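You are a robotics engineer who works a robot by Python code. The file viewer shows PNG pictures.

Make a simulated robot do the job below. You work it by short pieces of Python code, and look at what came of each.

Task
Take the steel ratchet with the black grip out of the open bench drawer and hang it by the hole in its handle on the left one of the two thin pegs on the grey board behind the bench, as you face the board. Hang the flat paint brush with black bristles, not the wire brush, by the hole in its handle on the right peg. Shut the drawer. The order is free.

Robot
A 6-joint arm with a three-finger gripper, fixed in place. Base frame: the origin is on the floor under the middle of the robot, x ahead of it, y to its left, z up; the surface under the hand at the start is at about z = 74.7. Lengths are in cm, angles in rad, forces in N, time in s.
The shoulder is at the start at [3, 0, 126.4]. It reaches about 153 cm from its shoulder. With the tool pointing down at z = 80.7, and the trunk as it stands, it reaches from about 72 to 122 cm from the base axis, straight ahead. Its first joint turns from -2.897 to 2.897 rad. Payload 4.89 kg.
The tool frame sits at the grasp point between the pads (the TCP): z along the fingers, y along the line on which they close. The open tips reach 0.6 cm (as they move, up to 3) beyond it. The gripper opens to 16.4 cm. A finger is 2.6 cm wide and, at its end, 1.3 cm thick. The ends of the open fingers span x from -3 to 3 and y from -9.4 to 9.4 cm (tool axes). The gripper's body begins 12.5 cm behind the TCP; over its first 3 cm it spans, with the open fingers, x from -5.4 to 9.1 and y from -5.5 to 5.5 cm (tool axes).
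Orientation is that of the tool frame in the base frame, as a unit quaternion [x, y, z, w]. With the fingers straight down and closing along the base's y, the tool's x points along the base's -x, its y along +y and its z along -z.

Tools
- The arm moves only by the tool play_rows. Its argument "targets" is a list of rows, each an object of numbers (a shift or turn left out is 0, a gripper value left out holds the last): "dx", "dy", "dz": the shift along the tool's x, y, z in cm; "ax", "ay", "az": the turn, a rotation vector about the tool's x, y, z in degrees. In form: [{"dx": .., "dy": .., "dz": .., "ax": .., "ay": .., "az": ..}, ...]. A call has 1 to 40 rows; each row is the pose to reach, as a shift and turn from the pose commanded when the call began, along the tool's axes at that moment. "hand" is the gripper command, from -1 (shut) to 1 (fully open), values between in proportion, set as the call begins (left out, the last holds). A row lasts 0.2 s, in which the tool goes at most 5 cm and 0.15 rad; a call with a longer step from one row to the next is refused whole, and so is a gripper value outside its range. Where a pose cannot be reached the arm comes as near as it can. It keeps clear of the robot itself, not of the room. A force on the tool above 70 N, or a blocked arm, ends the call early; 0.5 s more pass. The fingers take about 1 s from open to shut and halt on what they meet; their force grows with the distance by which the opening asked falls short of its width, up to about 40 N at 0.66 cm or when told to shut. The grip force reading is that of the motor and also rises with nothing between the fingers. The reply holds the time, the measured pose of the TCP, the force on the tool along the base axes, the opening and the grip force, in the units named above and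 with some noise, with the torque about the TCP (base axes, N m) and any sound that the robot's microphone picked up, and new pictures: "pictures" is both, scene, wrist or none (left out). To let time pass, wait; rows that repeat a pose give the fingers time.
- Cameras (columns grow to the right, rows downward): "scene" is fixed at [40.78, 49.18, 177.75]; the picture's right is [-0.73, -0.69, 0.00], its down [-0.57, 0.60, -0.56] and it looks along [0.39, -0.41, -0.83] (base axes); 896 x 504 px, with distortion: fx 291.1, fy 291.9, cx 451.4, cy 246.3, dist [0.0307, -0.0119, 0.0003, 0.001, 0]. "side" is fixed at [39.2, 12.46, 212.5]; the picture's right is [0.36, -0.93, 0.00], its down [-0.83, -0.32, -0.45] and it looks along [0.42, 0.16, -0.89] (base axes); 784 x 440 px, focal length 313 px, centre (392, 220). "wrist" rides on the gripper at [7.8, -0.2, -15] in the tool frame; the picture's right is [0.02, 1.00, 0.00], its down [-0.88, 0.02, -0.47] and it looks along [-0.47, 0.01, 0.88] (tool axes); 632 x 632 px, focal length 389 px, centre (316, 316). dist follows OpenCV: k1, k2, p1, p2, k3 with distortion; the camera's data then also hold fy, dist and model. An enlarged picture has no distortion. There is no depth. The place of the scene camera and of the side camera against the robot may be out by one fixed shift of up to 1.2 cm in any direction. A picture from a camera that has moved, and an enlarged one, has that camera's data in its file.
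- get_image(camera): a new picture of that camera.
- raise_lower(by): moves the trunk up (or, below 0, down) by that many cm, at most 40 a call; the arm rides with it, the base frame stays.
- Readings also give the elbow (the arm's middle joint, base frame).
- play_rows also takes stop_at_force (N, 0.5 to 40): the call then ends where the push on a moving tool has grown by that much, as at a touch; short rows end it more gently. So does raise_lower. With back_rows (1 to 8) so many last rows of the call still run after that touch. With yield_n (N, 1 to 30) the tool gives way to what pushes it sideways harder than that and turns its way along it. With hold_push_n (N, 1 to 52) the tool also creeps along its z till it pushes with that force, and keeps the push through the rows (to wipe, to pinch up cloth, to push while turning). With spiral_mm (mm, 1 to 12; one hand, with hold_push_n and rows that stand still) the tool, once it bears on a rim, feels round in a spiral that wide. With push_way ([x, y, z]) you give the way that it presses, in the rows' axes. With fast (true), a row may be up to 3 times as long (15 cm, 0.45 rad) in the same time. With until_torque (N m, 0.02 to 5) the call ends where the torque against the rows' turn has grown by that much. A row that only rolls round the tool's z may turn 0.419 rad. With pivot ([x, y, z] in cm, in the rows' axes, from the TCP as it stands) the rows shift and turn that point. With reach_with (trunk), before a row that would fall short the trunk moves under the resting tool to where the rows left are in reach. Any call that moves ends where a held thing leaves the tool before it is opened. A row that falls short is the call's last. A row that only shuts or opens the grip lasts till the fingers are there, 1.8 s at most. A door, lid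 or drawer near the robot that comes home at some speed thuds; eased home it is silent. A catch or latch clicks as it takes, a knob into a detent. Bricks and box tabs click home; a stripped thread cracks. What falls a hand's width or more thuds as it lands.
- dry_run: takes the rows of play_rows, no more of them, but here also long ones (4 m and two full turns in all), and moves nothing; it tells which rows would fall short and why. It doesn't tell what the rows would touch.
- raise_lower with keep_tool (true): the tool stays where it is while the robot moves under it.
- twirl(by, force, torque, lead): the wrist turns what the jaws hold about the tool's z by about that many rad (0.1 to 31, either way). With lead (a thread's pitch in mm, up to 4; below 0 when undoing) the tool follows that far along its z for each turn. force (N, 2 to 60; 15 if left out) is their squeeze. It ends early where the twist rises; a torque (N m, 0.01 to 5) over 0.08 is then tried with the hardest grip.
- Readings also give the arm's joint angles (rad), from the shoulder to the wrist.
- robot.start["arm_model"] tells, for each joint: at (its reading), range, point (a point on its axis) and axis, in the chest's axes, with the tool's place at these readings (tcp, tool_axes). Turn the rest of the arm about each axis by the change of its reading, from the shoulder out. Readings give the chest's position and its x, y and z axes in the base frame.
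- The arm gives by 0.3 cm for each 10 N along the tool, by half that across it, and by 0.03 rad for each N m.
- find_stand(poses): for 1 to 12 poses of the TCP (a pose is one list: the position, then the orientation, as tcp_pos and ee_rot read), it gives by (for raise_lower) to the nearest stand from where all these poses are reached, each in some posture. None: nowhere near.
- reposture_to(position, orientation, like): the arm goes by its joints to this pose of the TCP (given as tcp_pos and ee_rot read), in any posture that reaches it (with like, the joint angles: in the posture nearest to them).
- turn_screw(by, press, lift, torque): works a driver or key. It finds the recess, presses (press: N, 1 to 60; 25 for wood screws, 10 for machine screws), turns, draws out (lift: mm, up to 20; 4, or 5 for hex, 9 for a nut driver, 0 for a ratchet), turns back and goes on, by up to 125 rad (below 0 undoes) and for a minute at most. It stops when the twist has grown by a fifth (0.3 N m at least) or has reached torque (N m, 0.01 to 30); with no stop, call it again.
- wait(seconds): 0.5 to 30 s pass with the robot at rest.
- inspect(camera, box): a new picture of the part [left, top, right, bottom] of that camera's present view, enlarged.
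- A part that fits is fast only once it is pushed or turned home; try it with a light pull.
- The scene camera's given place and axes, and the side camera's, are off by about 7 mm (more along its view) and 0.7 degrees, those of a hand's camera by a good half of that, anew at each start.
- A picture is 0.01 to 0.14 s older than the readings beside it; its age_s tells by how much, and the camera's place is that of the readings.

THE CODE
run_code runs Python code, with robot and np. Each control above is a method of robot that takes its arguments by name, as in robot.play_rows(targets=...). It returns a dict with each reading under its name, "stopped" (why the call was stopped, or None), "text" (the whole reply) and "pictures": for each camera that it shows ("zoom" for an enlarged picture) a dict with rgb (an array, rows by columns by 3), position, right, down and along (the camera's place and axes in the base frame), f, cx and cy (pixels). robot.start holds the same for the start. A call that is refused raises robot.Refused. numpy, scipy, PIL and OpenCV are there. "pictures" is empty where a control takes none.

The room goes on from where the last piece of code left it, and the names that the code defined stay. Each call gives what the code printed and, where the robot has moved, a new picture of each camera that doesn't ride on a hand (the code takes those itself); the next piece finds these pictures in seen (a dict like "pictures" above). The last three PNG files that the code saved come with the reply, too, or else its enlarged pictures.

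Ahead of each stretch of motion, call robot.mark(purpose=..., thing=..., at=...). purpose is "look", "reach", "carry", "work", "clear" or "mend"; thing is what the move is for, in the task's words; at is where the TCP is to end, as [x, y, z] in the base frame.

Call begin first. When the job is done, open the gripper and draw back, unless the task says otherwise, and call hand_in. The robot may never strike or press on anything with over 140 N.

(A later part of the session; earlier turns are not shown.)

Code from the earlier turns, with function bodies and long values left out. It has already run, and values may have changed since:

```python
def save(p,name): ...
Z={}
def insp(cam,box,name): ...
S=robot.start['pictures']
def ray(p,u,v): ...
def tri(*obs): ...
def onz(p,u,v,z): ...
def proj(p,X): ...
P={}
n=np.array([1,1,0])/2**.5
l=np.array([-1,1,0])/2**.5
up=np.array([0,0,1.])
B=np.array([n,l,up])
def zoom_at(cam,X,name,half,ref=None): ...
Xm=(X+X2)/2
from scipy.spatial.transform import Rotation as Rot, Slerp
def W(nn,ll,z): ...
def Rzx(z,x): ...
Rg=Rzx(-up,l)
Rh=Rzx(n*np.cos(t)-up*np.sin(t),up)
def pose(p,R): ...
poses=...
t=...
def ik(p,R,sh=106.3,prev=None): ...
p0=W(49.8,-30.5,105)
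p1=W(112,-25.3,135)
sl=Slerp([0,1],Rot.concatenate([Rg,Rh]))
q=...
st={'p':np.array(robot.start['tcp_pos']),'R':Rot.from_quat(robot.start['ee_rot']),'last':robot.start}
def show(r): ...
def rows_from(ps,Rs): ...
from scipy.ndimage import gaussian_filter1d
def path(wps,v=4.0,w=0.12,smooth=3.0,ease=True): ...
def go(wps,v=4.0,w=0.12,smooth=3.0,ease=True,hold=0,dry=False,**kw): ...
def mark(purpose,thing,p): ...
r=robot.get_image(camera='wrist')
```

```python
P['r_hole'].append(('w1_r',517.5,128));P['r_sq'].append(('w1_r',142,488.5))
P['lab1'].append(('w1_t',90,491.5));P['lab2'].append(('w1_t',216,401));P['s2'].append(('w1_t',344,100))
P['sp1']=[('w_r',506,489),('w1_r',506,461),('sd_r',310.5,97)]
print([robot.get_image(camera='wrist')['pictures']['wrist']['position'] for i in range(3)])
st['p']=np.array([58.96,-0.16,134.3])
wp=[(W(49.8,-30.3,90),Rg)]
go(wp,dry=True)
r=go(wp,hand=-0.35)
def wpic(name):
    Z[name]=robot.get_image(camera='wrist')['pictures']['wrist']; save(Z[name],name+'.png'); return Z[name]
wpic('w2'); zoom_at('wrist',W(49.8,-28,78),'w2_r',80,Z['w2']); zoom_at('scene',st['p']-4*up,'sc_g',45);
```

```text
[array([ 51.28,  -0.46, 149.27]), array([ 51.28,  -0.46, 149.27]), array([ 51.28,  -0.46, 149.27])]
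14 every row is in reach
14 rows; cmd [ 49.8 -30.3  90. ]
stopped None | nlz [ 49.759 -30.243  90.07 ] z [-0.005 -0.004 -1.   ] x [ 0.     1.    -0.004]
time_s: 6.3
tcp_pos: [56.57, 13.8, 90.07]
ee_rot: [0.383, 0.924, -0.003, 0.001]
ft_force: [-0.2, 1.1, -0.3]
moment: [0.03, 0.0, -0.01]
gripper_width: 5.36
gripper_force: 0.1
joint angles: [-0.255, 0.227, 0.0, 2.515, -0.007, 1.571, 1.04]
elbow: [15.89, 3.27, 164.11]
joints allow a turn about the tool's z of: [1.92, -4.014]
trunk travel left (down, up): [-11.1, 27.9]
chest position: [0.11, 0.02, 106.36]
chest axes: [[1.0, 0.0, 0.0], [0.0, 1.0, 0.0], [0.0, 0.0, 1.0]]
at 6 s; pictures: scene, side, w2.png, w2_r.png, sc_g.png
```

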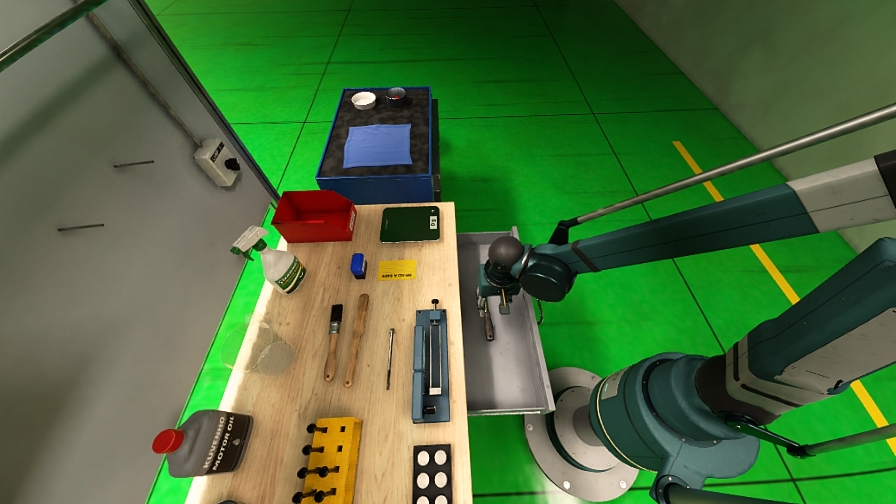

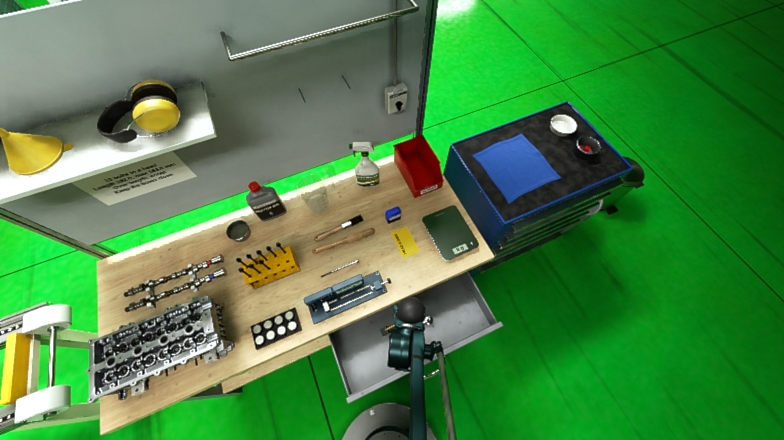

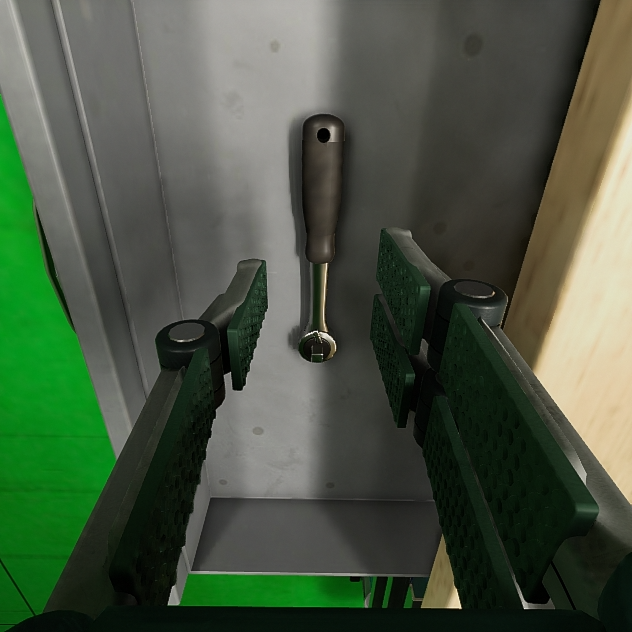

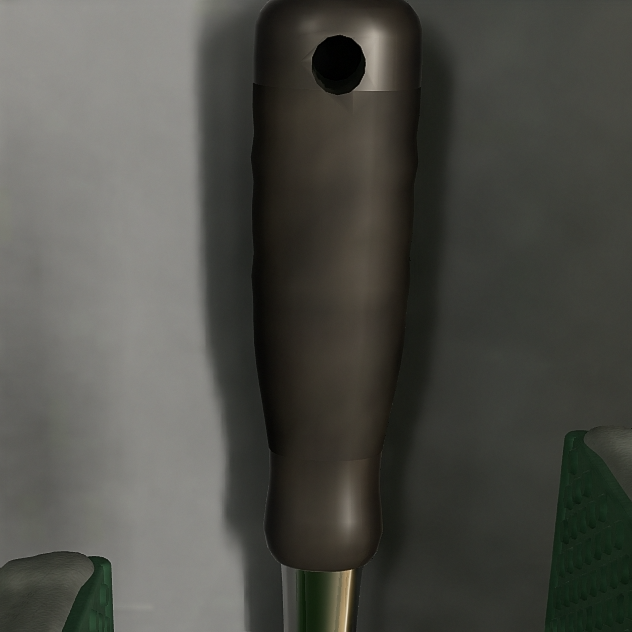

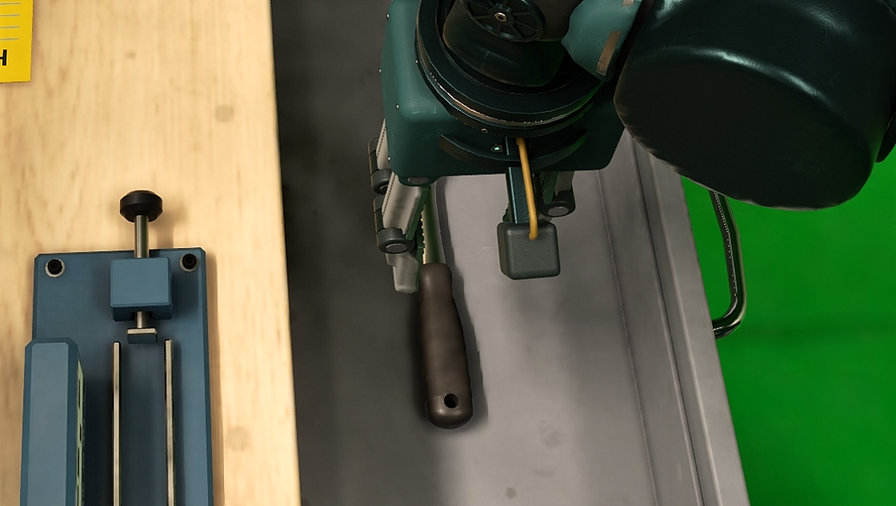

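```python
def ik(p,R,sh=106.3,prev=None):
    M=R.as_matrix(); w=np.array(p)-29.7*M[:,2]
    az=np.arctan2(w[1],w[0]-3); r=np.hypot(w[1],w[0]-3)-10; h=w[2]-sh
    L1=59.28;L2=54.72; D=np.hypot(r,h)
    a=np.arccos(np.clip((L1**2+D**2-L2**2)/(2*L1*D),-1,1)); e1=np.arctan2(h,r)+a
    el=np.array([L1*np.cos(e1),L1*np.sin(e1)]); e2=np.arctan2(h-el[1],r-el[0])
    F=Rot.from_euler('z',az)
    T0=Rot.from_matrix(np.array([[0,0,-1],[0,1,0],[1,0,0]]).T)
    E=(F.inv()*R*T0.inv()).as_euler('XYX')
    wr=lambda a:(a+np.pi)%(2*np.pi)-np.pi
    s=[np.array([-az,np.pi/2-e1,np.pi/2-e2,*x]) for x in (E,[wr(E[0]+np.pi),-E[1],wr(E[2]+np.pi)])]
    if prev is None: return s
    return min(s,key=lambda q:np.abs(q-prev).sum())
print(ik(st['p'],st['R'])[0])
insp('wrist',[240,300,380,500],'w2_h');insp('wrist',[250,20,490,260],'w2_s');insp('wrist',[215,215,435,435],'w2_f');
```

```text
[-0.252  0.227  2.516  0.     1.571  1.037]
w2_h {'position': array([ 50.91,  19.27, 105.  ]), 'right': array([ 0.691,  0.723, -0.004]), 'down': array([ 0.637, -0.606,  0.477]), 'along': array([ 0.343, -0.332, -0.879]), 'f': 1228.2, 'cx': 335.0, 'cy': 50.6, 'age_s': 0.04} (632, 632, 3)
w2_s {'position': array([ 50.91,  19.27, 105.  ]), 'right': array([ 0.691,  0.723, -0.004]), 'down': array([ 0.637, -0.606,  0.477]), 'along': array([ 0.343, -0.332, -0.879]), 'f': 1023.5, 'cx': 173.8, 'cy': 779.5, 'age_s': 0.04} (632, 632, 3)
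w2_f {'position': array([ 50.91,  19.27, 105.  ]), 'right': array([ 0.691,  0.723, -0.004]), 'down': array([ 0.637, -0.606,  0.477]), 'along': array([ 0.343, -0.332, -0.879]), 'f': 1116.6, 'cx': 290.1, 'cy': 290.1, 'age_s': 0.04} (632, 632, 3)
at 6 s; pictures: w2_h.png, w2_s.png, w2_f.png
```

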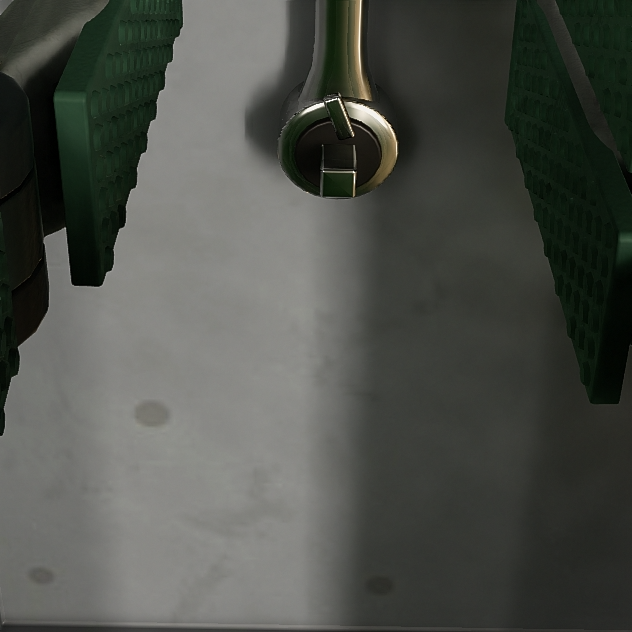

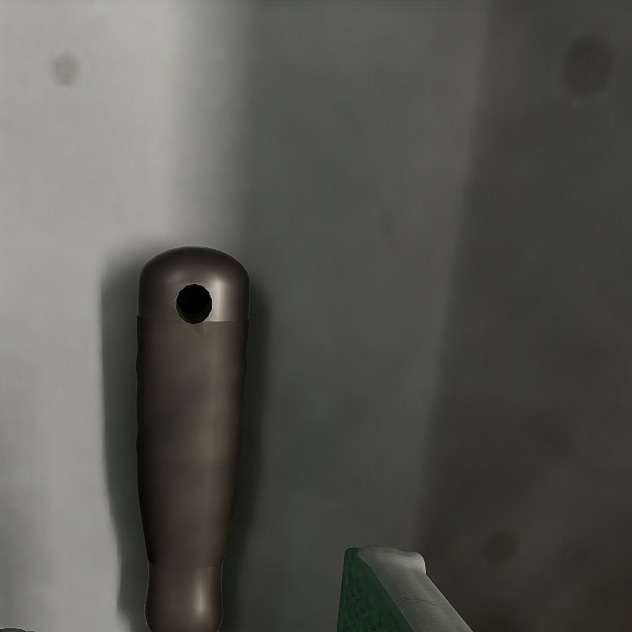

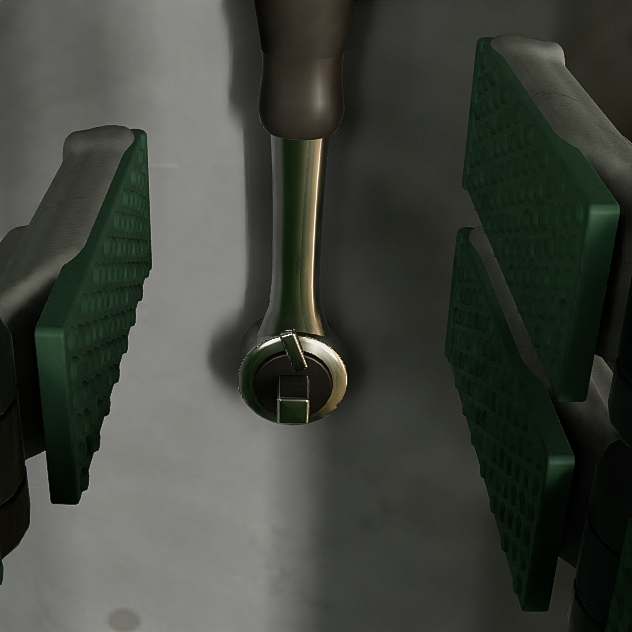

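```python
from scipy.optimize import least_squares
P['r_hole'].append(('w2_r',339,65));P['r_sq'].append(('w2_h',338.5,184))
P['sp1'].append(('w2_s',499,549))
P['sp2']=[('w2_s',587,65),('sd_r',148.5,171.5),('w_d',434.5,231),('w1',482.5,138.5)]
P['sp3']=[('w2_s',65,68),('sd_r',228.5,357.5),('w_d',370.5,148.5)]
P['sp4']=[('w2_h',152,413.5),('sd_r',709.5,174),('w_d',155.5,334),('w1',282.5,210),('sc_d',483,162)]
P['sp5']=[('w2_h',380,585.5),('w_d',154,418.5),('w1',281.5,268.5)]
rough={'b_fer1','b_fer2','b_end1','corner','dr_R','dr_L','h_R','h_L'}
def camof(name): return 'scene' if name.startswith('sc') else 'side' if name.startswith('sd') else 'wrist'
CAL={'scene':np.zeros(6),'side':np.zeros(6),'wrist':np.zeros(6)}; PO={}
def corr(name,cal=None,po=None):
    cal=cal or CAL; po=PO if po is None else po
    p=Z[name]; c=cal[camof(name)]
    M=np.array([p['right'],p['down'],p['along']]).T
    pos=np.array(p['position'])+M@c[:3]; M=M@Rot.from_rotvec(c[3:]).as_matrix()
    k=name.split('_')[0]
    if k in po: pos=pos+po[k][:3]; M=Rot.from_rotvec(po[k][3:]).as_matrix()@M
    q=dict(p); q.update(position=pos,right=M[:,0],down=M[:,1],along=M[:,2]); return q
def T(*obs): return tri(*[(corr(a),b,c) for a,b,c in obs])
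def bundle():
    global CAL,PO,XX
    keys=[k for k in P if k not in rough]
    ws=sorted({a.split('_')[0] for k in keys for a,_,_ in P[k] if camof(a)=='wrist'})
    names={a for k in keys for a,_,_ in P[k]}
    x0=np.r_[np.zeros(18+6*len(ws)),np.concatenate([T(*P[k])[0] for k in keys])]
    def un(x):
        return {'scene':x[:6],'side':x[6:12],'wrist':x[12:18]},{w:x[18+6*i:24+6*i] for i,w in enumerate(ws)},dict(zip(keys,x[18+6*len(ws):].reshape(-1,3)))
    def f(x):
        cal,po,X=un(x); C={a:corr(a,cal,po) for a in names}; e=[]
        for k in keys:
            for a,u,v in P[k]: e+=list((proj(C[a],X[k])-[u,v])/(1.5 if k.startswith('sp') else 0.9))
        for c in ('scene','side'): e+=list(cal[c][:3]/0.7)+list(cal[c][3:]/0.008)
        e+=list(cal['wrist'][:3]/0.28)+list(cal['wrist'][3:]/0.005)
        for w in ws: e+=list(po[w][:3]/0.06)+list(po[w][3:]/0.0007)
        return np.array(e)
    s=least_squares(f,x0,x_scale='jac',loss='soft_l1',f_scale=2.0); CAL,PO,XX=un(s.x)
    sd=np.sqrt(np.diag(np.linalg.inv(s.jac.T@s.jac))); sc,_,sx=un(sd)
    print('rms',np.sqrt(np.mean(s.fun**2)),'max',np.abs(s.fun).max())
    for c in CAL: print(c,CAL[c][:3],np.degrees(CAL[c][3:]),'+-',sc[c][:3],np.degrees(sc[c][3:]))
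    for k in keys: print(k,B@XX[k],'+-',sx[k],T(*P[k])[1])
bundle()
for k in rough: print(k,B@T(*P[k])[0])
def tool(X,r=None):
    r=r or st['last']; return Rot.from_quat(r['ee_rot']).inv().apply(X-np.array(r['tcp_pos']))
def tray(name,u,v,r=None):
    r=r or st['last']; o,d=ray(corr(name),u,v); return tool(o,r),Rot.from_quat(r['ee_rot']).inv().apply(d)
for nm,u,v,yy,xx in (('L front',147,131,-2.68,1.3),('L back',151,268,-2.68,-1.3),('R1 front',477,39,2.68,3),('R1 back',463,187,2.68,.4),('R2 front',457,229,2.68,-.4),('R2 back',445,352,2.68,-3)):
    o,d=tray('w2_f',u,v); print(nm,o+d*(yy-o[1])/d[1],o+d*(xx-o[0])/d[0])
```

```text
rms 0.3572470047146539 max 1.303596531655991
scene [-0.368  0.373  0.251] [-0.004  0.038  0.598] +- [0.346 0.404 0.293] [0.214 0.199 0.23 ]
side [-0.11   0.136  0.719] [-0.153 -0.169  0.165] +- [0.399 0.4   0.326] [0.179 0.186 0.224]
wrist [-0.003  0.113 -0.132] [-0.074  0.184 -0.214] +- [0.204 0.222 0.244] [0.137 0.15  0.215]
r_hole [ 50.105 -24.188  77.15 ] +- [0.187 0.188 0.334] [0.01, 0.03, 0.01, 0.02, 0.01]
r_sq [ 50.16  -41.266  77.997] +- [0.187 0.182 0.298] [0.03, 0.04, 0.0, 0.03, 0.0]
b_hole [ 97.477 -10.845  91.465] +- [0.249 0.224 0.375] [0.0, 0.01, 0.01]
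wb_hole [91.075 -8.568 94.089] +- [0.235 0.214 0.363] [0.01, 0.01, 0.01]
pL_tip [118.129 -24.875 140.88 ] +- [0.389 0.354 0.41 ] [0.0, 0.0]
pL_base [125.934 -24.834 140.096] +- [0.415 0.38  0.422] [0.02, 0.02]
pR_tip [118.233 -39.858 140.838] +- [0.385 0.34  0.39 ] [0.0, 0.0]
pR_base [126.012 -39.845 140.047] +- [0.414 0.367 0.405] [0.01, 0.01]
lab1 [ 74.931 -47.751  90.287] +- [0.185 0.193 0.349] [0.02, 0.05, 0.04, 0.03]
lab2 [ 74.899 -40.237  90.311] +- [0.179 0.186 0.344] [0.05, 0.08, 0.01, 0.04]
lab3 [ 87.573 -40.133  90.329] +- [0.203 0.207 0.37 ] [0.03, 0.06, 0.04]
s1 [ 72.991 -27.99   91.602] +- [0.179 0.179 0.346] [0.01, 0.03, 0.02]
s2 [ 65.587 -28.01   91.623] +- [0.172 0.174 0.332] [0.03, 0.04, 0.01, 0.01]
sp1 [ 59.553 -30.761  74.806] +- [0.192 0.184 0.35 ] [0.0, 0.02, 0.04, 0.03]
sp2 [ 59.505 -18.779  74.936] +- [0.207 0.247 0.586] [0.05, 0.01, 0.03, 0.09]
sp3 [ 46.793 -19.189  74.946] +- [0.202 0.2   0.54 ] [0.03, 0.02, 0.04]
sp4 [ 44.232 -53.081  74.711] +- [0.216 0.217 0.336] [0.03, 0.02, 0.01, 0.02, 0.04]
sp5 [ 52.306 -61.647  74.577] +- [0.278 0.252 0.366] [0.04, 0.11, 0.14]
b_fer2 [ 96.815 -22.481  91.714]
dr_R [ 36.102 -64.795  85.715]
dr_L [35.855 -1.129 85.299]
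h_L [ 35.257 -26.499  82.735]
b_fer1 [ 99.488 -22.342  91.596]
corner [ 60.642 -74.512  90.328]
h_R [ 35.098 -39.022  81.166]
b_end1 [100.61  -31.692  91.174]
L front [ 0.281 -2.68   4.992] [ 1.3   -2.344  2.252]
L back [-2.589 -2.68   4.879] [-1.3   -2.373  2.388]
R1 front [3.328 2.68  0.978] [3.    2.894 2.169]
R1 back [1.065 2.68  0.791] [0.4   2.967 2.371]
R2 front [0.293 2.68  0.911] [-0.4    2.948  2.398]
R2 back [-1.908  2.68   0.774] [-3.     3.007  2.568]
at 6 s; pictures: none, as the robot has not moved
```

```python
EXTRA=[]
def ex_sym(cal):
    # fingers are symmetric about the tool's y=0
    q=corr('w2_f',cal,{}); ys=[]
    for u,v in ((147,131),(151,268),(463,187),(457,229)):
        o,d=ray(q,u,v); o=tool(o,r2); d=Rot.from_quat(r2['ee_rot']).inv().apply(d); ys.append((o+d*(2.9-o[2])/d[2])[1])
    return [np.mean(ys)/0.06]
r2=st['last']
def bundle(verbose=True):
    global CAL,PO,XX
    keys=[k for k in P if k not in rough]
    ws=sorted({a.split('_')[0] for k in keys for a,_,_ in P[k] if camof(a)=='wrist'})
    names={a for k in keys for a,_,_ in P[k]}
    x0=np.r_[np.zeros(18+6*len(ws)),np.concatenate([T(*P[k])[0] for k in keys])]
    def un(x):
        return {'scene':x[:6],'side':x[6:12],'wrist':x[12:18]},{w:x[18+6*i:24+6*i] for i,w in enumerate(ws)},dict(zip(keys,x[18+6*len(ws):].reshape(-1,3)))
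    def f(x):
        cal,po,X=un(x); C={a:corr(a,cal,po) for a in names}; e=[]
        for k in keys:
            for a,u,v in P[k]: e+=list((proj(C[a],X[k])-[u,v])/(1.5 if k.startswith('sp') else 0.9))
        for c in ('scene','side'): e+=list(cal[c][:3]/0.7)+list(cal[c][3:]/0.008)
        e+=list(cal['wrist'][:3]/0.28)+list(cal['wrist'][3:]/0.005)+ex_sym(cal)
        e+=[(X[k][2]-74.7)/0.15 for k in keys if k.startswith('sp')]
        for w in ws: e+=list(po[w][:3]/0.06)+list(po[w][3:]/0.0007)
        return np.array(e)
    s=least_squares(f,x0,x_scale='jac',loss='soft_l1',f_scale=2.0); CAL,PO,XX=un(s.x)
    sd=np.sqrt(np.diag(np.linalg.inv(s.jac.T@s.jac))); sc,_,sx=un(sd)
    print('rms',np.sqrt(np.mean(s.fun**2)),'max',np.abs(s.fun).max())
    for c in CAL: print(c,CAL[c][:3],np.degrees(CAL[c][3:]),'+-',sc[c][:3],np.degrees(sc[c][3:]))
    for k in keys:
        if verbose is True or k in verbose: print(k,B@XX[k],'+-',sx[k],T(*P[k])[1])
bundle(['r_hole','r_sq','b_hole','lab3','pL_tip','pL_base'])
h=B@XX['r_hole'];s=B@XX['r_sq']
assert abs(h[0]-49.9)<0.5 and abs(h[1]+24.2)<0.5
ax=XX['r_hole']-XX['r_sq'];ax[2]=0;ax/=np.linalg.norm(ax)
g=XX['r_hole']-4.6*ax; g[2]=78.1
Rg1=Rzx(-up,ax)
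mark('reach','steel ratchet with the black grip',g)
r=go([(g,Rg1)],v=2.5)
wpic('w3')
if not r['stopped'] and abs(r['ft_force'][2])<5:
    r=robot.play_rows(targets=[{}],hand=-1); st['last']=r; show(r)
    wpic('w4'); insp('wrist',[250,100,410,260],'w4_h')
```

```text
rms 0.3849911798607917 max 1.1850374265474601
scene [-0.245  0.322  0.203] [-0.041  0.088  0.543] +- [0.337 0.383 0.254] [0.21  0.194 0.228]
side [0.081 0.145 0.571] [-0.231 -0.221  0.159] +- [0.383 0.395 0.287] [0.17  0.185 0.223]
wrist [-0.314  0.114 -0.148] [ 0.031  0.282 -0.224] +- [0.082 0.196 0.149] [0.103 0.144 0.214]
r_hole [ 49.848 -24.17   77.105] +- [0.146 0.155 0.176] [0.01, 0.03, 0.02, 0.02, 0.01]
r_sq [ 49.915 -41.265  77.954] +- [0.153 0.143 0.127] [0.03, 0.04, 0.0, 0.03, 0.0]
b_hole [ 97.271 -10.8    91.434] +- [0.232 0.201 0.23 ] [0.0, 0.01, 0.01]
pL_tip [118.067 -24.901 140.795] +- [0.385 0.341 0.326] [0.0, 0.0]
pL_base [125.883 -24.856 140.002] +- [0.411 0.367 0.337] [0.02, 0.02]
lab3 [ 87.38  -40.126  90.243] +- [0.184 0.182 0.22 ] [0.03, 0.06, 0.04]
7 rows; cmd [ 49.866 -28.77   78.1  ]
stopped None | nlz [ 49.978 -28.751  78.23 ] z [ 0.  0. -1.] x [-0.001  1.     0.   ]
time_s: 8.1
tcp_pos: [55.67, 15.01, 78.23]
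ee_rot: [0.382, 0.924, 0.0, 0.0]
ft_force: [-0.4, -0.4, -0.1]
moment: [0.03, -0.02, 0.02]
gripper_width: 5.36
gripper_force: 0.0
joint angles: [-0.276, 0.461, 0.0, 2.8, 0.002, 1.571, 1.059]
elbow: [28.43, 7.41, 159.68]
joints allow a turn about the tool's z of: [1.92, -4.014]
trunk travel left (down, up): [-11.1, 27.9]
chest position: [0.11, 0.02, 106.36]
chest axes: [[1.0, 0.0, 0.0], [0.0, 1.0, 0.0001], [0.0, -0.0001, 1.0]]
stopped None | nlz [ 49.992 -28.709  78.18 ] z [-0.002 -0.001 -1.   ] x [-0.001  1.    -0.001]
time_s: 9.0
tcp_pos: [55.65, 15.05, 78.18]
ee_rot: [0.382, 0.924, -0.001, 0.0]
ft_force: [-0.6, -1.0, 0.5]
mean force: [-0.1, 0.29, -0.1]
moment: [-0.01, -0.01, -0.05]
gripper_width: 2.91
gripper_force: 39.7
joint angles: [-0.278, 0.463, 0.0, 2.801, 0.0, 1.571, 1.063]
elbow: [28.44, 7.27, 159.39]
joints allow a turn about the tool's z of: [1.92, -4.014]
trunk travel left (down, up): [-11.1, 27.9]
chest position: [0.11, 0.02, 106.36]
chest axes: [[1.0, 0.0, 0.0], [0.0, 1.0, 0.0], [0.0, 0.0, 1.0]]
w4_h {'position': array([50.01, 20.46, 93.04]), 'right': array([ 0.691,  0.723, -0.001]), 'down': array([ 0.637, -0.608,  0.473]), 'along': array([ 0.342, -0.328, -0.881]), 'f': 1535.3, 'cx': 260.7, 'cy': 853.2, 'age_s': 0.044} (632, 632, 3)
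at 9 s; pictures: scene, side, w3.png, w4.png, w4_h.png
```

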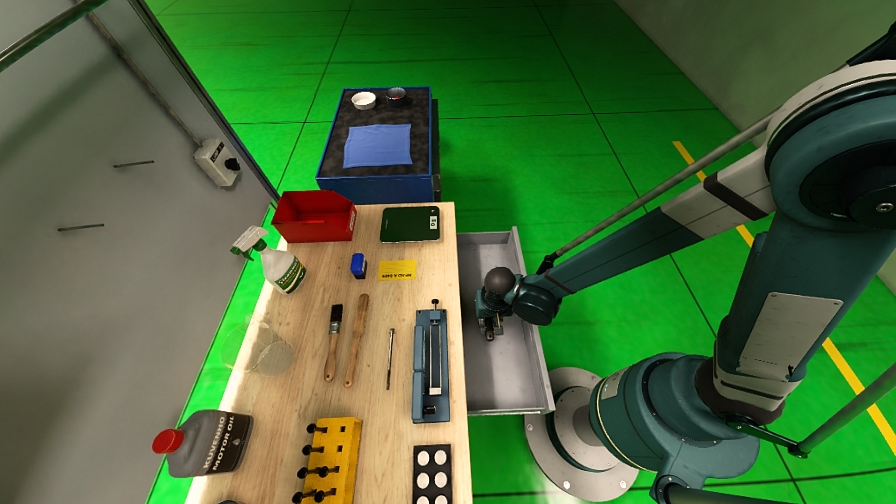

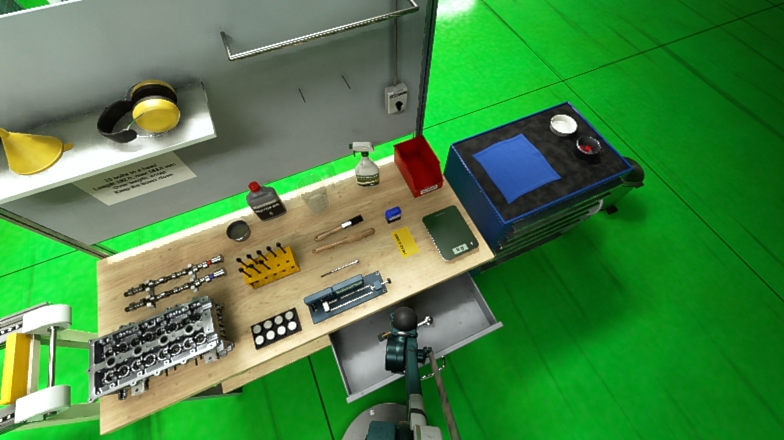

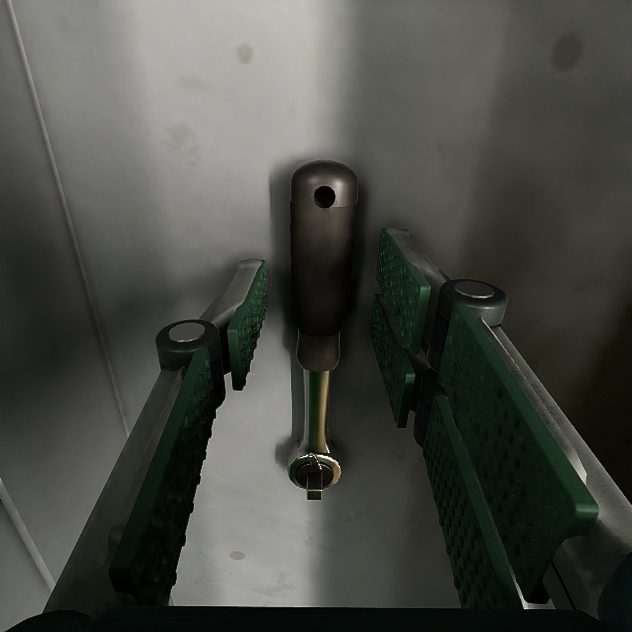

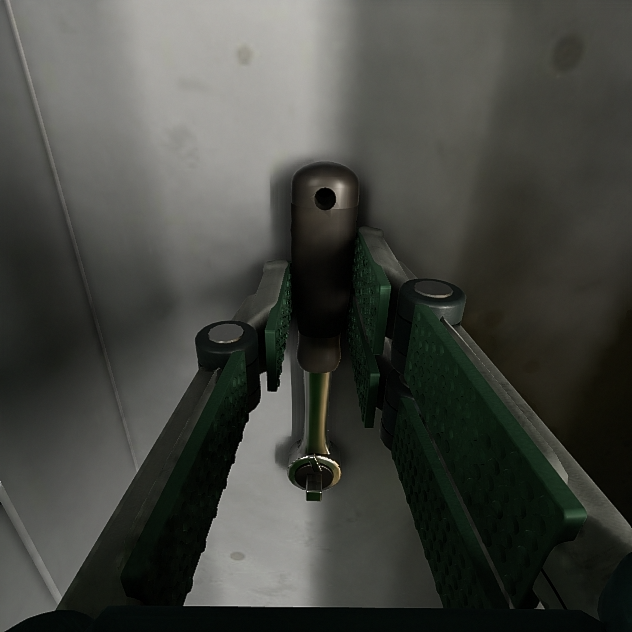

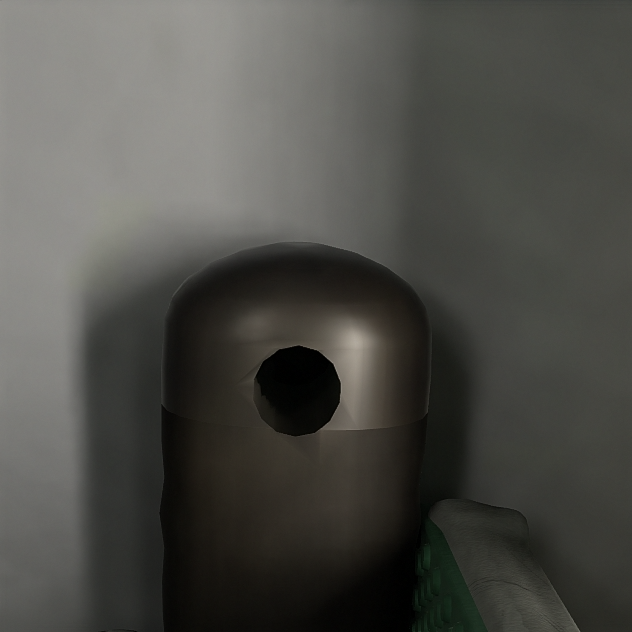

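```python
r4=st['last']
o,d=tray('w4_h',297.5,391); hz=78.15-77.1; hole_t=o+d*(hz-o[2])/d[2]; print('hole in tool',hole_t)
pd=XX['pL_base']-XX['pL_tip']+XX['pR_base']-XX['pR_tip'];pd/=np.linalg.norm(pd);print(B@pd)
Rh=Rzx(pd,up)
pre=XX['pL_tip']-Rh.apply([6.5,0,8.5])
wp=[(st['p']+[0,0,22],Rg1),(W(85,-26.5,128),Slerp([0,1],Rot.concatenate([Rg1,Rh]))(0.68)),(pre,Rh)]
ps,Rs=go(wp,dry=True,v=3.5,w=0.11)
q=ik(st['p'],st['R'])[0]
for p,R in zip(ps,Rs):
    q=ik(p,R,prev=q); print(B@p,B@(p+R.apply([-14,0,2])),q)
```

```text
hole in tool [4.522 0.027 1.05 ]
[ 0.995  0.004 -0.102]
29 every row is in reach
[ 49.866 -28.77   79.226] [ 49.921 -42.77   77.226] [-0.276  0.437  2.775  0.     1.571  1.058]
[ 49.866 -28.77   81.477] [ 49.921 -42.77   79.477] [-0.276  0.388  2.723  0.     1.571  1.058]
[ 49.866 -28.77   84.855] [ 49.921 -42.77   82.855] [-0.276  0.318  2.643  0.     1.571  1.058]
[ 49.866 -28.77   88.232] [ 49.921 -42.77   86.232] [-0.276  0.251  2.562  0.     1.571  1.058]
[ 49.868 -28.77   91.61 ] [ 49.922 -42.769  89.61 ] [-0.276  0.189  2.481  0.     1.571  1.058]
[ 49.909 -28.767  94.987] [ 49.952 -42.765  92.974] [-0.276  0.132  2.401  0.001  1.57   1.059]
[ 50.319 -28.74   98.332] [ 50.24  -42.72   96.193] [-0.274  0.084  2.322  0.014  1.567  1.066]
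[ 51.884 -28.639 101.29 ] [ 51.358 -42.525  98.66 ] [-0.264  0.057  2.254  0.06   1.553  1.094]
[ 54.329 -28.481 103.61 ] [ 53.145 -42.153 100.191] [-0.251  0.052  2.206  0.132  1.53   1.138]
[ 56.954 -28.312 105.728] [ 55.129 -41.664 101.44 ] [-0.239  0.054  2.168  0.209  1.502  1.186]
[ 59.595 -28.141 107.826] [ 57.199 -41.082 102.65 ] [-0.228  0.057  2.136  0.285  1.471  1.234]
[ 62.237 -27.97  109.924] [ 59.35  -40.414 103.856] [-0.221  0.061  2.108  0.359  1.436  1.282]
[ 64.878 -27.8   112.021] [ 61.587 -39.666 105.067] [-0.216  0.066  2.084  0.432  1.397  1.33 ]
[ 67.52  -27.629 114.119] [ 63.914 -38.843 106.293] [-0.213  0.071  2.064  0.502  1.354  1.379]
[ 70.162 -27.459 116.217] [ 66.335 -37.953 107.543] [-0.214  0.076  2.047  0.571  1.306  1.427]
[ 72.803 -27.288 118.314] [ 68.852 -37.003 108.828] [-0.218  0.082  2.033  0.638  1.253  1.475]
[ 75.445 -27.117 120.412] [ 71.467 -36.003 110.154] [-0.225  0.088  2.021  0.701  1.195  1.523]
[ 78.087 -26.947 122.509] [ 74.179 -34.96  111.532] [-0.235  0.095  2.012  0.763  1.132  1.57 ]
[ 80.737 -26.775 124.596] [ 76.997 -33.886 112.957] [-0.249  0.103  2.005  0.821  1.063  1.616]
[ 83.467 -26.599 126.575] [ 79.987 -32.792 114.347] [-0.267  0.113  2.     0.876  0.988  1.661]
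[ 86.426 -26.407 128.184] [ 83.278 -31.713 115.459] [-0.29   0.131  2.     0.926  0.91   1.705]
[ 89.587 -26.201 129.35 ] [ 86.819 -30.679 116.225] [-0.316  0.157  2.006  0.968  0.83   1.746]
[ 92.809 -25.99  130.344] [ 90.469 -29.674 116.891] [-0.345  0.186  2.013  1.007  0.748  1.783]
[ 96.037 -25.78  131.314] [ 94.181 -28.682 117.598] [-0.374  0.218  2.018  1.045  0.664  1.818]
[ 99.265 -25.569 132.283] [ 97.947 -27.706 118.366] [-0.405  0.252  2.022  1.084  0.578  1.85 ]
[102.494 -25.358 133.253] [101.761 -26.753 119.199] [-0.435  0.287  2.022  1.125  0.49   1.875]
[105.722 -25.148 134.222] [105.62  -25.827 120.097] [-0.466  0.325  2.02   1.172  0.4    1.893]
[107.875 -25.007 134.868] [108.216 -25.228 120.732] [-0.487  0.352  2.016  1.209  0.339  1.897]
[108.951 -24.937 135.192] [109.519 -24.935 121.061] [-0.497  0.365  2.014  1.231  0.309  1.896]
at 9 s; pictures: scene, side
```

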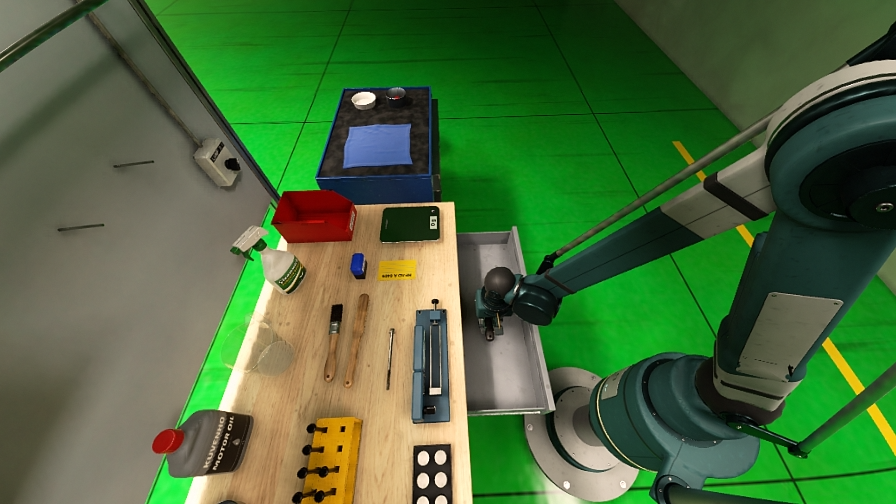

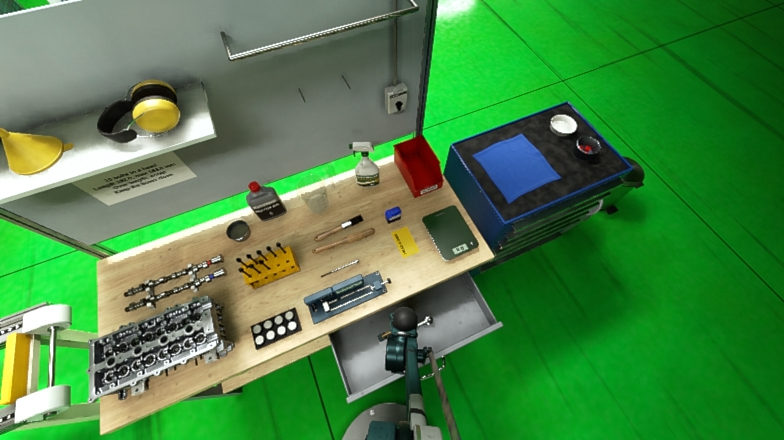

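```python
mark('carry','steel ratchet with the black grip',XX['pL_tip']-Rh.apply([4.5,0,-2.3]))
r=go(wp,v=3.5,w=0.11); r5=r
wpic('w5'); insp('wrist',[255,95,395,235],'w5_h'); zoom_at('scene',XX['pL_tip']-3*n-2*up,'sc_5',50);
```

```text
29 rows; cmd [108.951 -24.937 135.192]
stopped None | nlz [109.001 -24.982 135.11 ] z [ 0.994  0.002 -0.107] x [0.107 0.005 0.994]
time_s: 15.4
tcp_pos: [94.74, 59.41, 135.11]
ee_rot: [0.687, 0.287, 0.618, -0.255]
ft_force: [0.8, 0.9, -2.8]
moment: [-0.19, 0.14, 0.02]
gripper_width: 2.91
gripper_force: 39.4
joint angles: [-0.497, 0.363, 0.0, 2.012, 1.208, 0.307, 1.915]
elbow: [21.4, 10.19, 161.79]
joints allow a turn about the tool's z of: [1.047, -4.887]
trunk travel left (down, up): [-11.1, 27.9]
chest position: [0.12, 0.03, 106.36]
chest axes: [[1.0, 0.0, -0.0001], [0.0, 1.0, -0.0001], [0.0001, 0.0001, 1.0]]
w5_h {'position': array([ 84.66,  49.53, 144.48]), 'right': array([ 0.71 , -0.704,  0.025]), 'down': array([-0.384, -0.416, -0.825]), 'along': array([ 0.591,  0.576, -0.565]), 'f': 1754.6, 'cx': 275.4, 'cy': 997.7, 'age_s': 0.047} (632, 632, 3)
at 15 s; pictures: scene, side, w5.png, w5_h.png, sc_5.png
```

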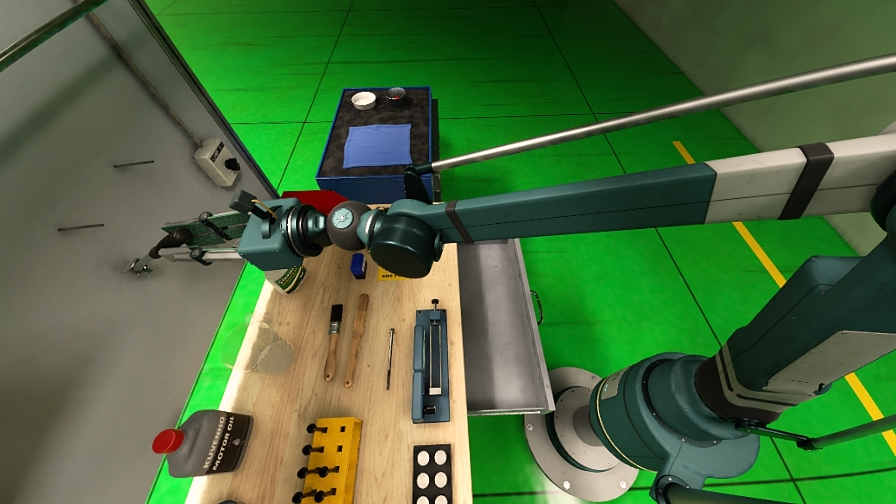

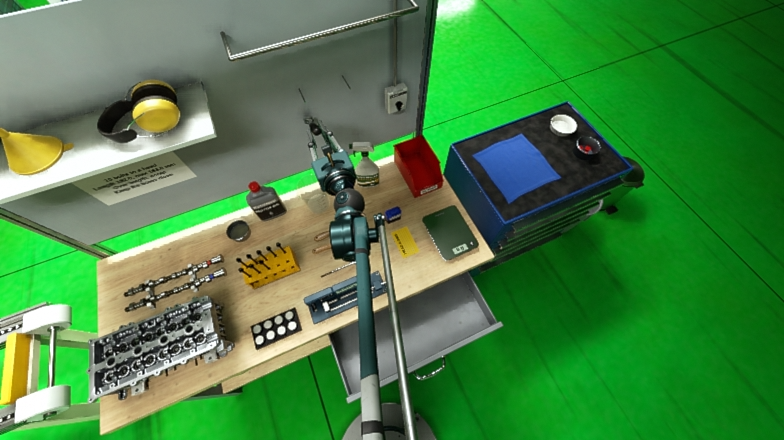

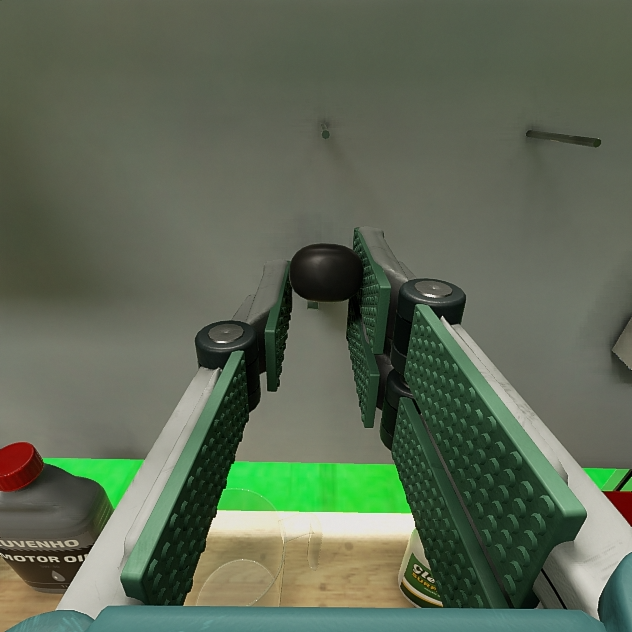

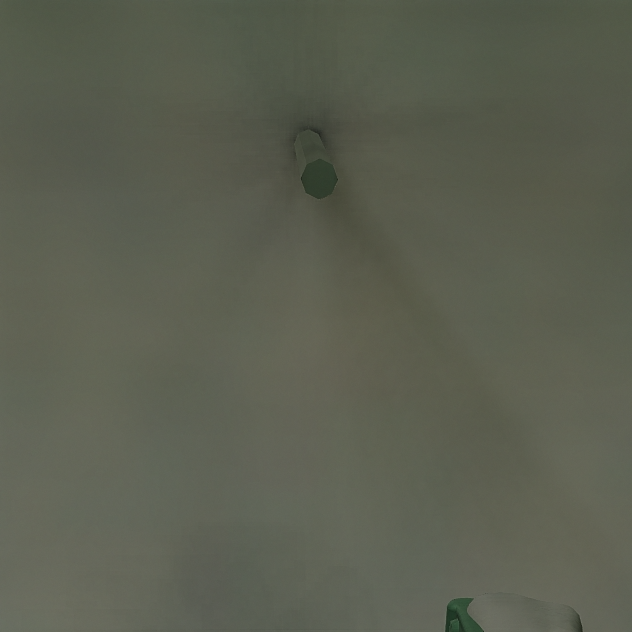

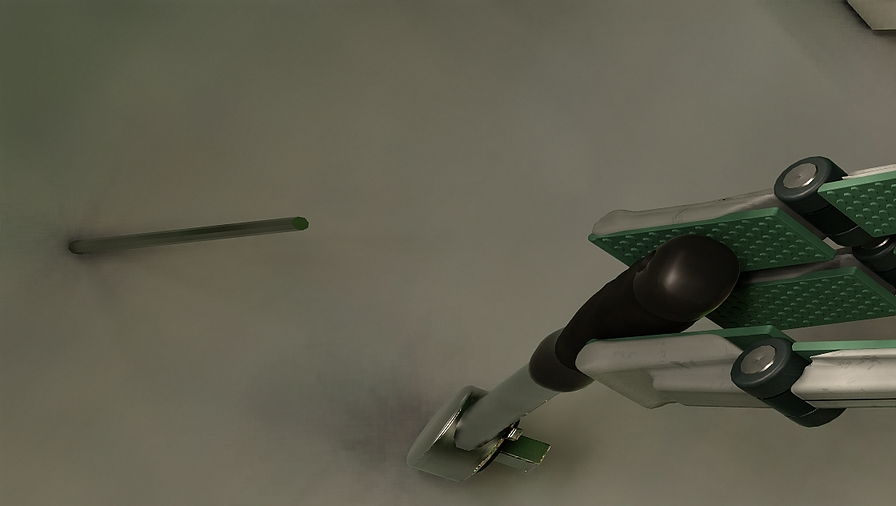

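```python
zoom_at('scene',st['p']+3*n-2*up,'sc_5b',45); zoom_at('side',st['p']+5*n-2*up,'sd_5b',28); insp('wrist',[255,210,395,350],'w5_b');
```

```text
w5_b {'position': array([ 84.66,  49.53, 144.48]), 'right': array([ 0.71 , -0.704,  0.025]), 'down': array([-0.384, -0.416, -0.825]), 'along': array([ 0.591,  0.576, -0.565]), 'f': 1754.6, 'cx': 275.4, 'cy': 478.5, 'age_s': 0.047} (632, 632, 3)
at 15 s; pictures: sc_5b.png, sd_5b.png, w5_b.png
```

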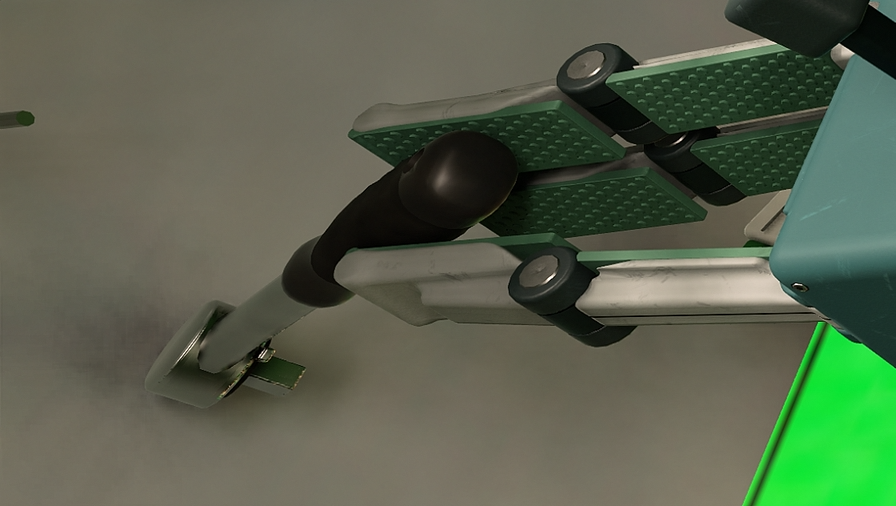

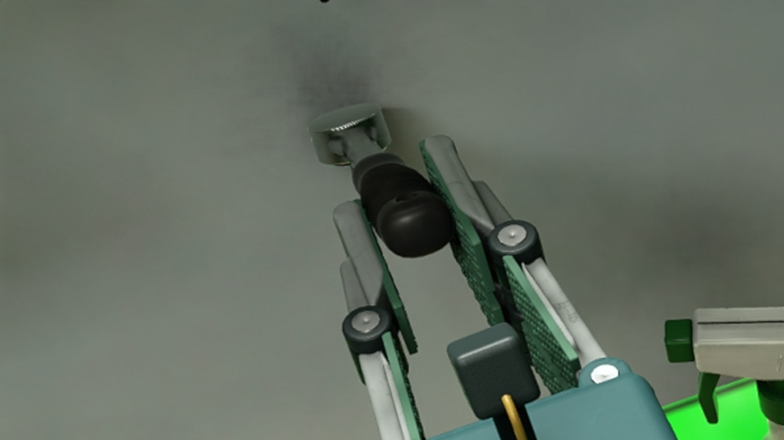

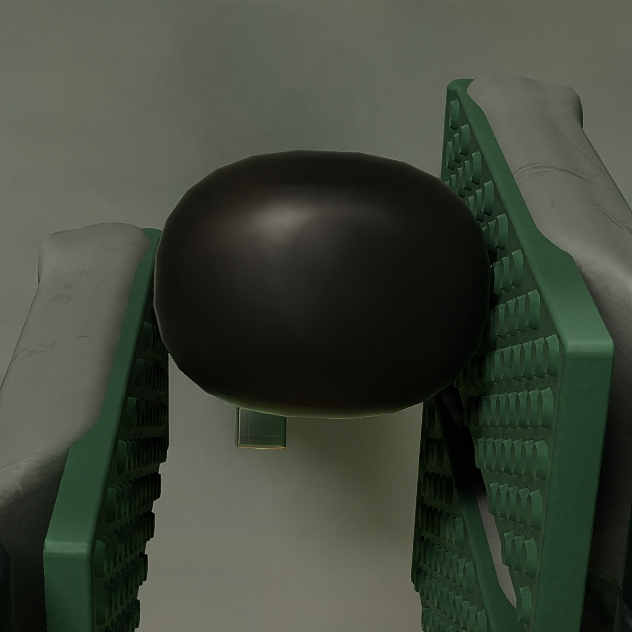

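```python
insp('wrist',[510,85,620,195],'w5_R')
P['pL_tip'].append(('w5_h',319.3,178.8)); P['pL_base'].append(('w5_h',308.5,144))
bundle(['pL_tip','pL_base','pR_tip','pR_base','b_hole'])
hd,e=T(('sc_5b',200,352),('sd_5b',350,135)); print(B@hd,tool(hd,r5),e)
en,e=T(('sc_5b',460,178),('sd_5b',415,224),('w5_b',323,284)); print(B@en,tool(en,r5),e)
nk,e=T(('sc_5b',320,272),('sd_5b',380,174)); print(B@nk,tool(nk,r5),e)
sq,e=T(('sc_5b',295,381),('w5_b',261,445)); print(B@sq,tool(sq,r5),e)
a=tool(hd,r5)-tool(en,r5); print(np.linalg.norm(a),np.degrees(np.arctan2(a[2],-a[0])))
# rail and shelf
def onn(name,u,v,nn):
    o,d=ray(corr(name),u,v); return o+d*(nn-o@n)/(d@n)
Z['sd']=S['side'];Z['sc']=S['scene']
print('rail foot',B@onn('sd',222,35,125.9),'shelf',B@onn('sd',203,82,125.9),'switch',B@onn('sd',396,92,123))
zr=onn('sd',222,35,125.9)[2]; print(B@onz(corr('sd'),229,57,zr),B@onz(corr('sd'),416,8,zr))
```

```text
w5_R {'position': array([ 84.66,  49.53, 144.48]), 'right': array([ 0.71 , -0.704,  0.025]), 'down': array([-0.384, -0.416, -0.825]), 'along': array([ 0.591,  0.576, -0.565]), 'f': 2233.2, 'cx': -1114.6, 'cy': 1327.2, 'age_s': 0.047} (632, 632, 3)
rms 0.38812887446389566 max 1.538025953220595
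scene [-0.393  0.407  0.275] [0.009 0.213 0.705] +- [0.279 0.275 0.23 ] [0.188 0.139 0.172]
side [0.099 0.123 0.647] [-0.248 -0.172  0.327] +- [0.333 0.362 0.267] [0.15  0.167 0.143]
wrist [-0.286  0.085 -0.133] [ 0.048  0.191 -0.079] +- [0.075 0.157 0.146] [0.087 0.097 0.159]
b_hole [ 97.305 -10.949  91.421] +- [0.144 0.161 0.223] [0.0, 0.01, 0.01]
pL_tip [118.188 -25.142 140.633] +- [0.257 0.236 0.192] [0.0, 0.01, 0.01]
pL_base [125.999 -25.136 139.86 ] +- [0.262 0.249 0.188] [0.02, 0.02, 0.01]
pR_tip [118.208 -40.162 140.618] +- [0.288 0.199 0.18 ] [0.01, 0.01]
pR_base [125.997 -40.167 139.822] +- [0.313 0.221 0.196] [0.0, 0.0]
[123.375 -24.696 128.676] [-4.854 -0.284 14.983] [0.13, 0.13]
[108.704 -25.151 137.15 ] [ 1.995  0.178 -0.513] [0.07, 0.07, 0.09]
[116.214 -24.94  132.867] [-1.456 -0.036  7.412] [0.03, 0.03]
[122.161 -24.725 126.51 ] [-7.138 -0.267 14.008] [0.03, 0.03]
16.94857123103002 66.15324295191043
rail foot [125.9   -10.844 161.699] shelf [125.9    -0.368 150.987] switch [123.    -58.594 128.92 ]
[116.547 -10.841 161.699] [115.863 -61.101 161.699]
at 15 s; pictures: w5_R.png
```

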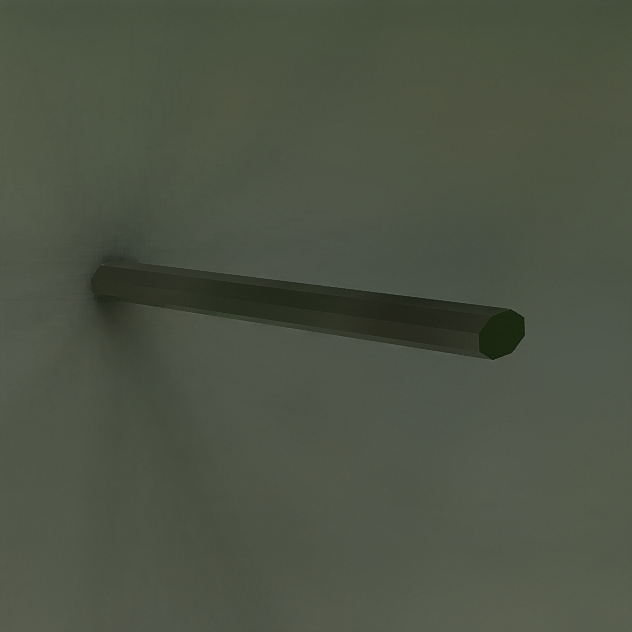

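```python
P['pR_tip'].append(('w5_R',501.5,334.5)); P['pR_base'].append(('w5_R',106,280))
mark('mend','steel ratchet with the black grip',st['p'])
r=robot.play_rows(targets=[{}]*4,hand=2*2.68/16.4-1); st['last']=r; show(r)
wpic('w6'); zoom_at('scene',st['p']+2*n-2*up,'sc_6',50);
```

```text
stopped None | nlz [109.001 -24.982 135.11 ] z [ 0.995  0.004 -0.102] x [ 0.102 -0.004  0.995]
time_s: 16.4
tcp_pos: [94.74, 59.41, 135.11]
ee_rot: [0.686, 0.284, 0.618, -0.259]
ft_force: [0.2, -0.4, -3.0]
mean force: [-0.03, 0.09, -2.01]
moment: [0.0, 0.01, -0.01]
gripper_width: 2.91
gripper_force: 12.4
joint angles: [-0.497, 0.365, 0.0, 2.016, 1.232, 0.307, 1.899]
elbow: [21.52, 10.37, 161.83]
joints allow a turn about the tool's z of: [1.047, -4.887]
trunk travel left (down, up): [-11.1, 27.9]
chest position: [0.11, 0.03, 106.36]
chest axes: [[1.0, 0.0, 0.0], [0.0, 1.0, -0.0001], [0.0, 0.0001, 1.0]]
at 16 s; pictures: scene, side, w6.png, sc_6.png
```

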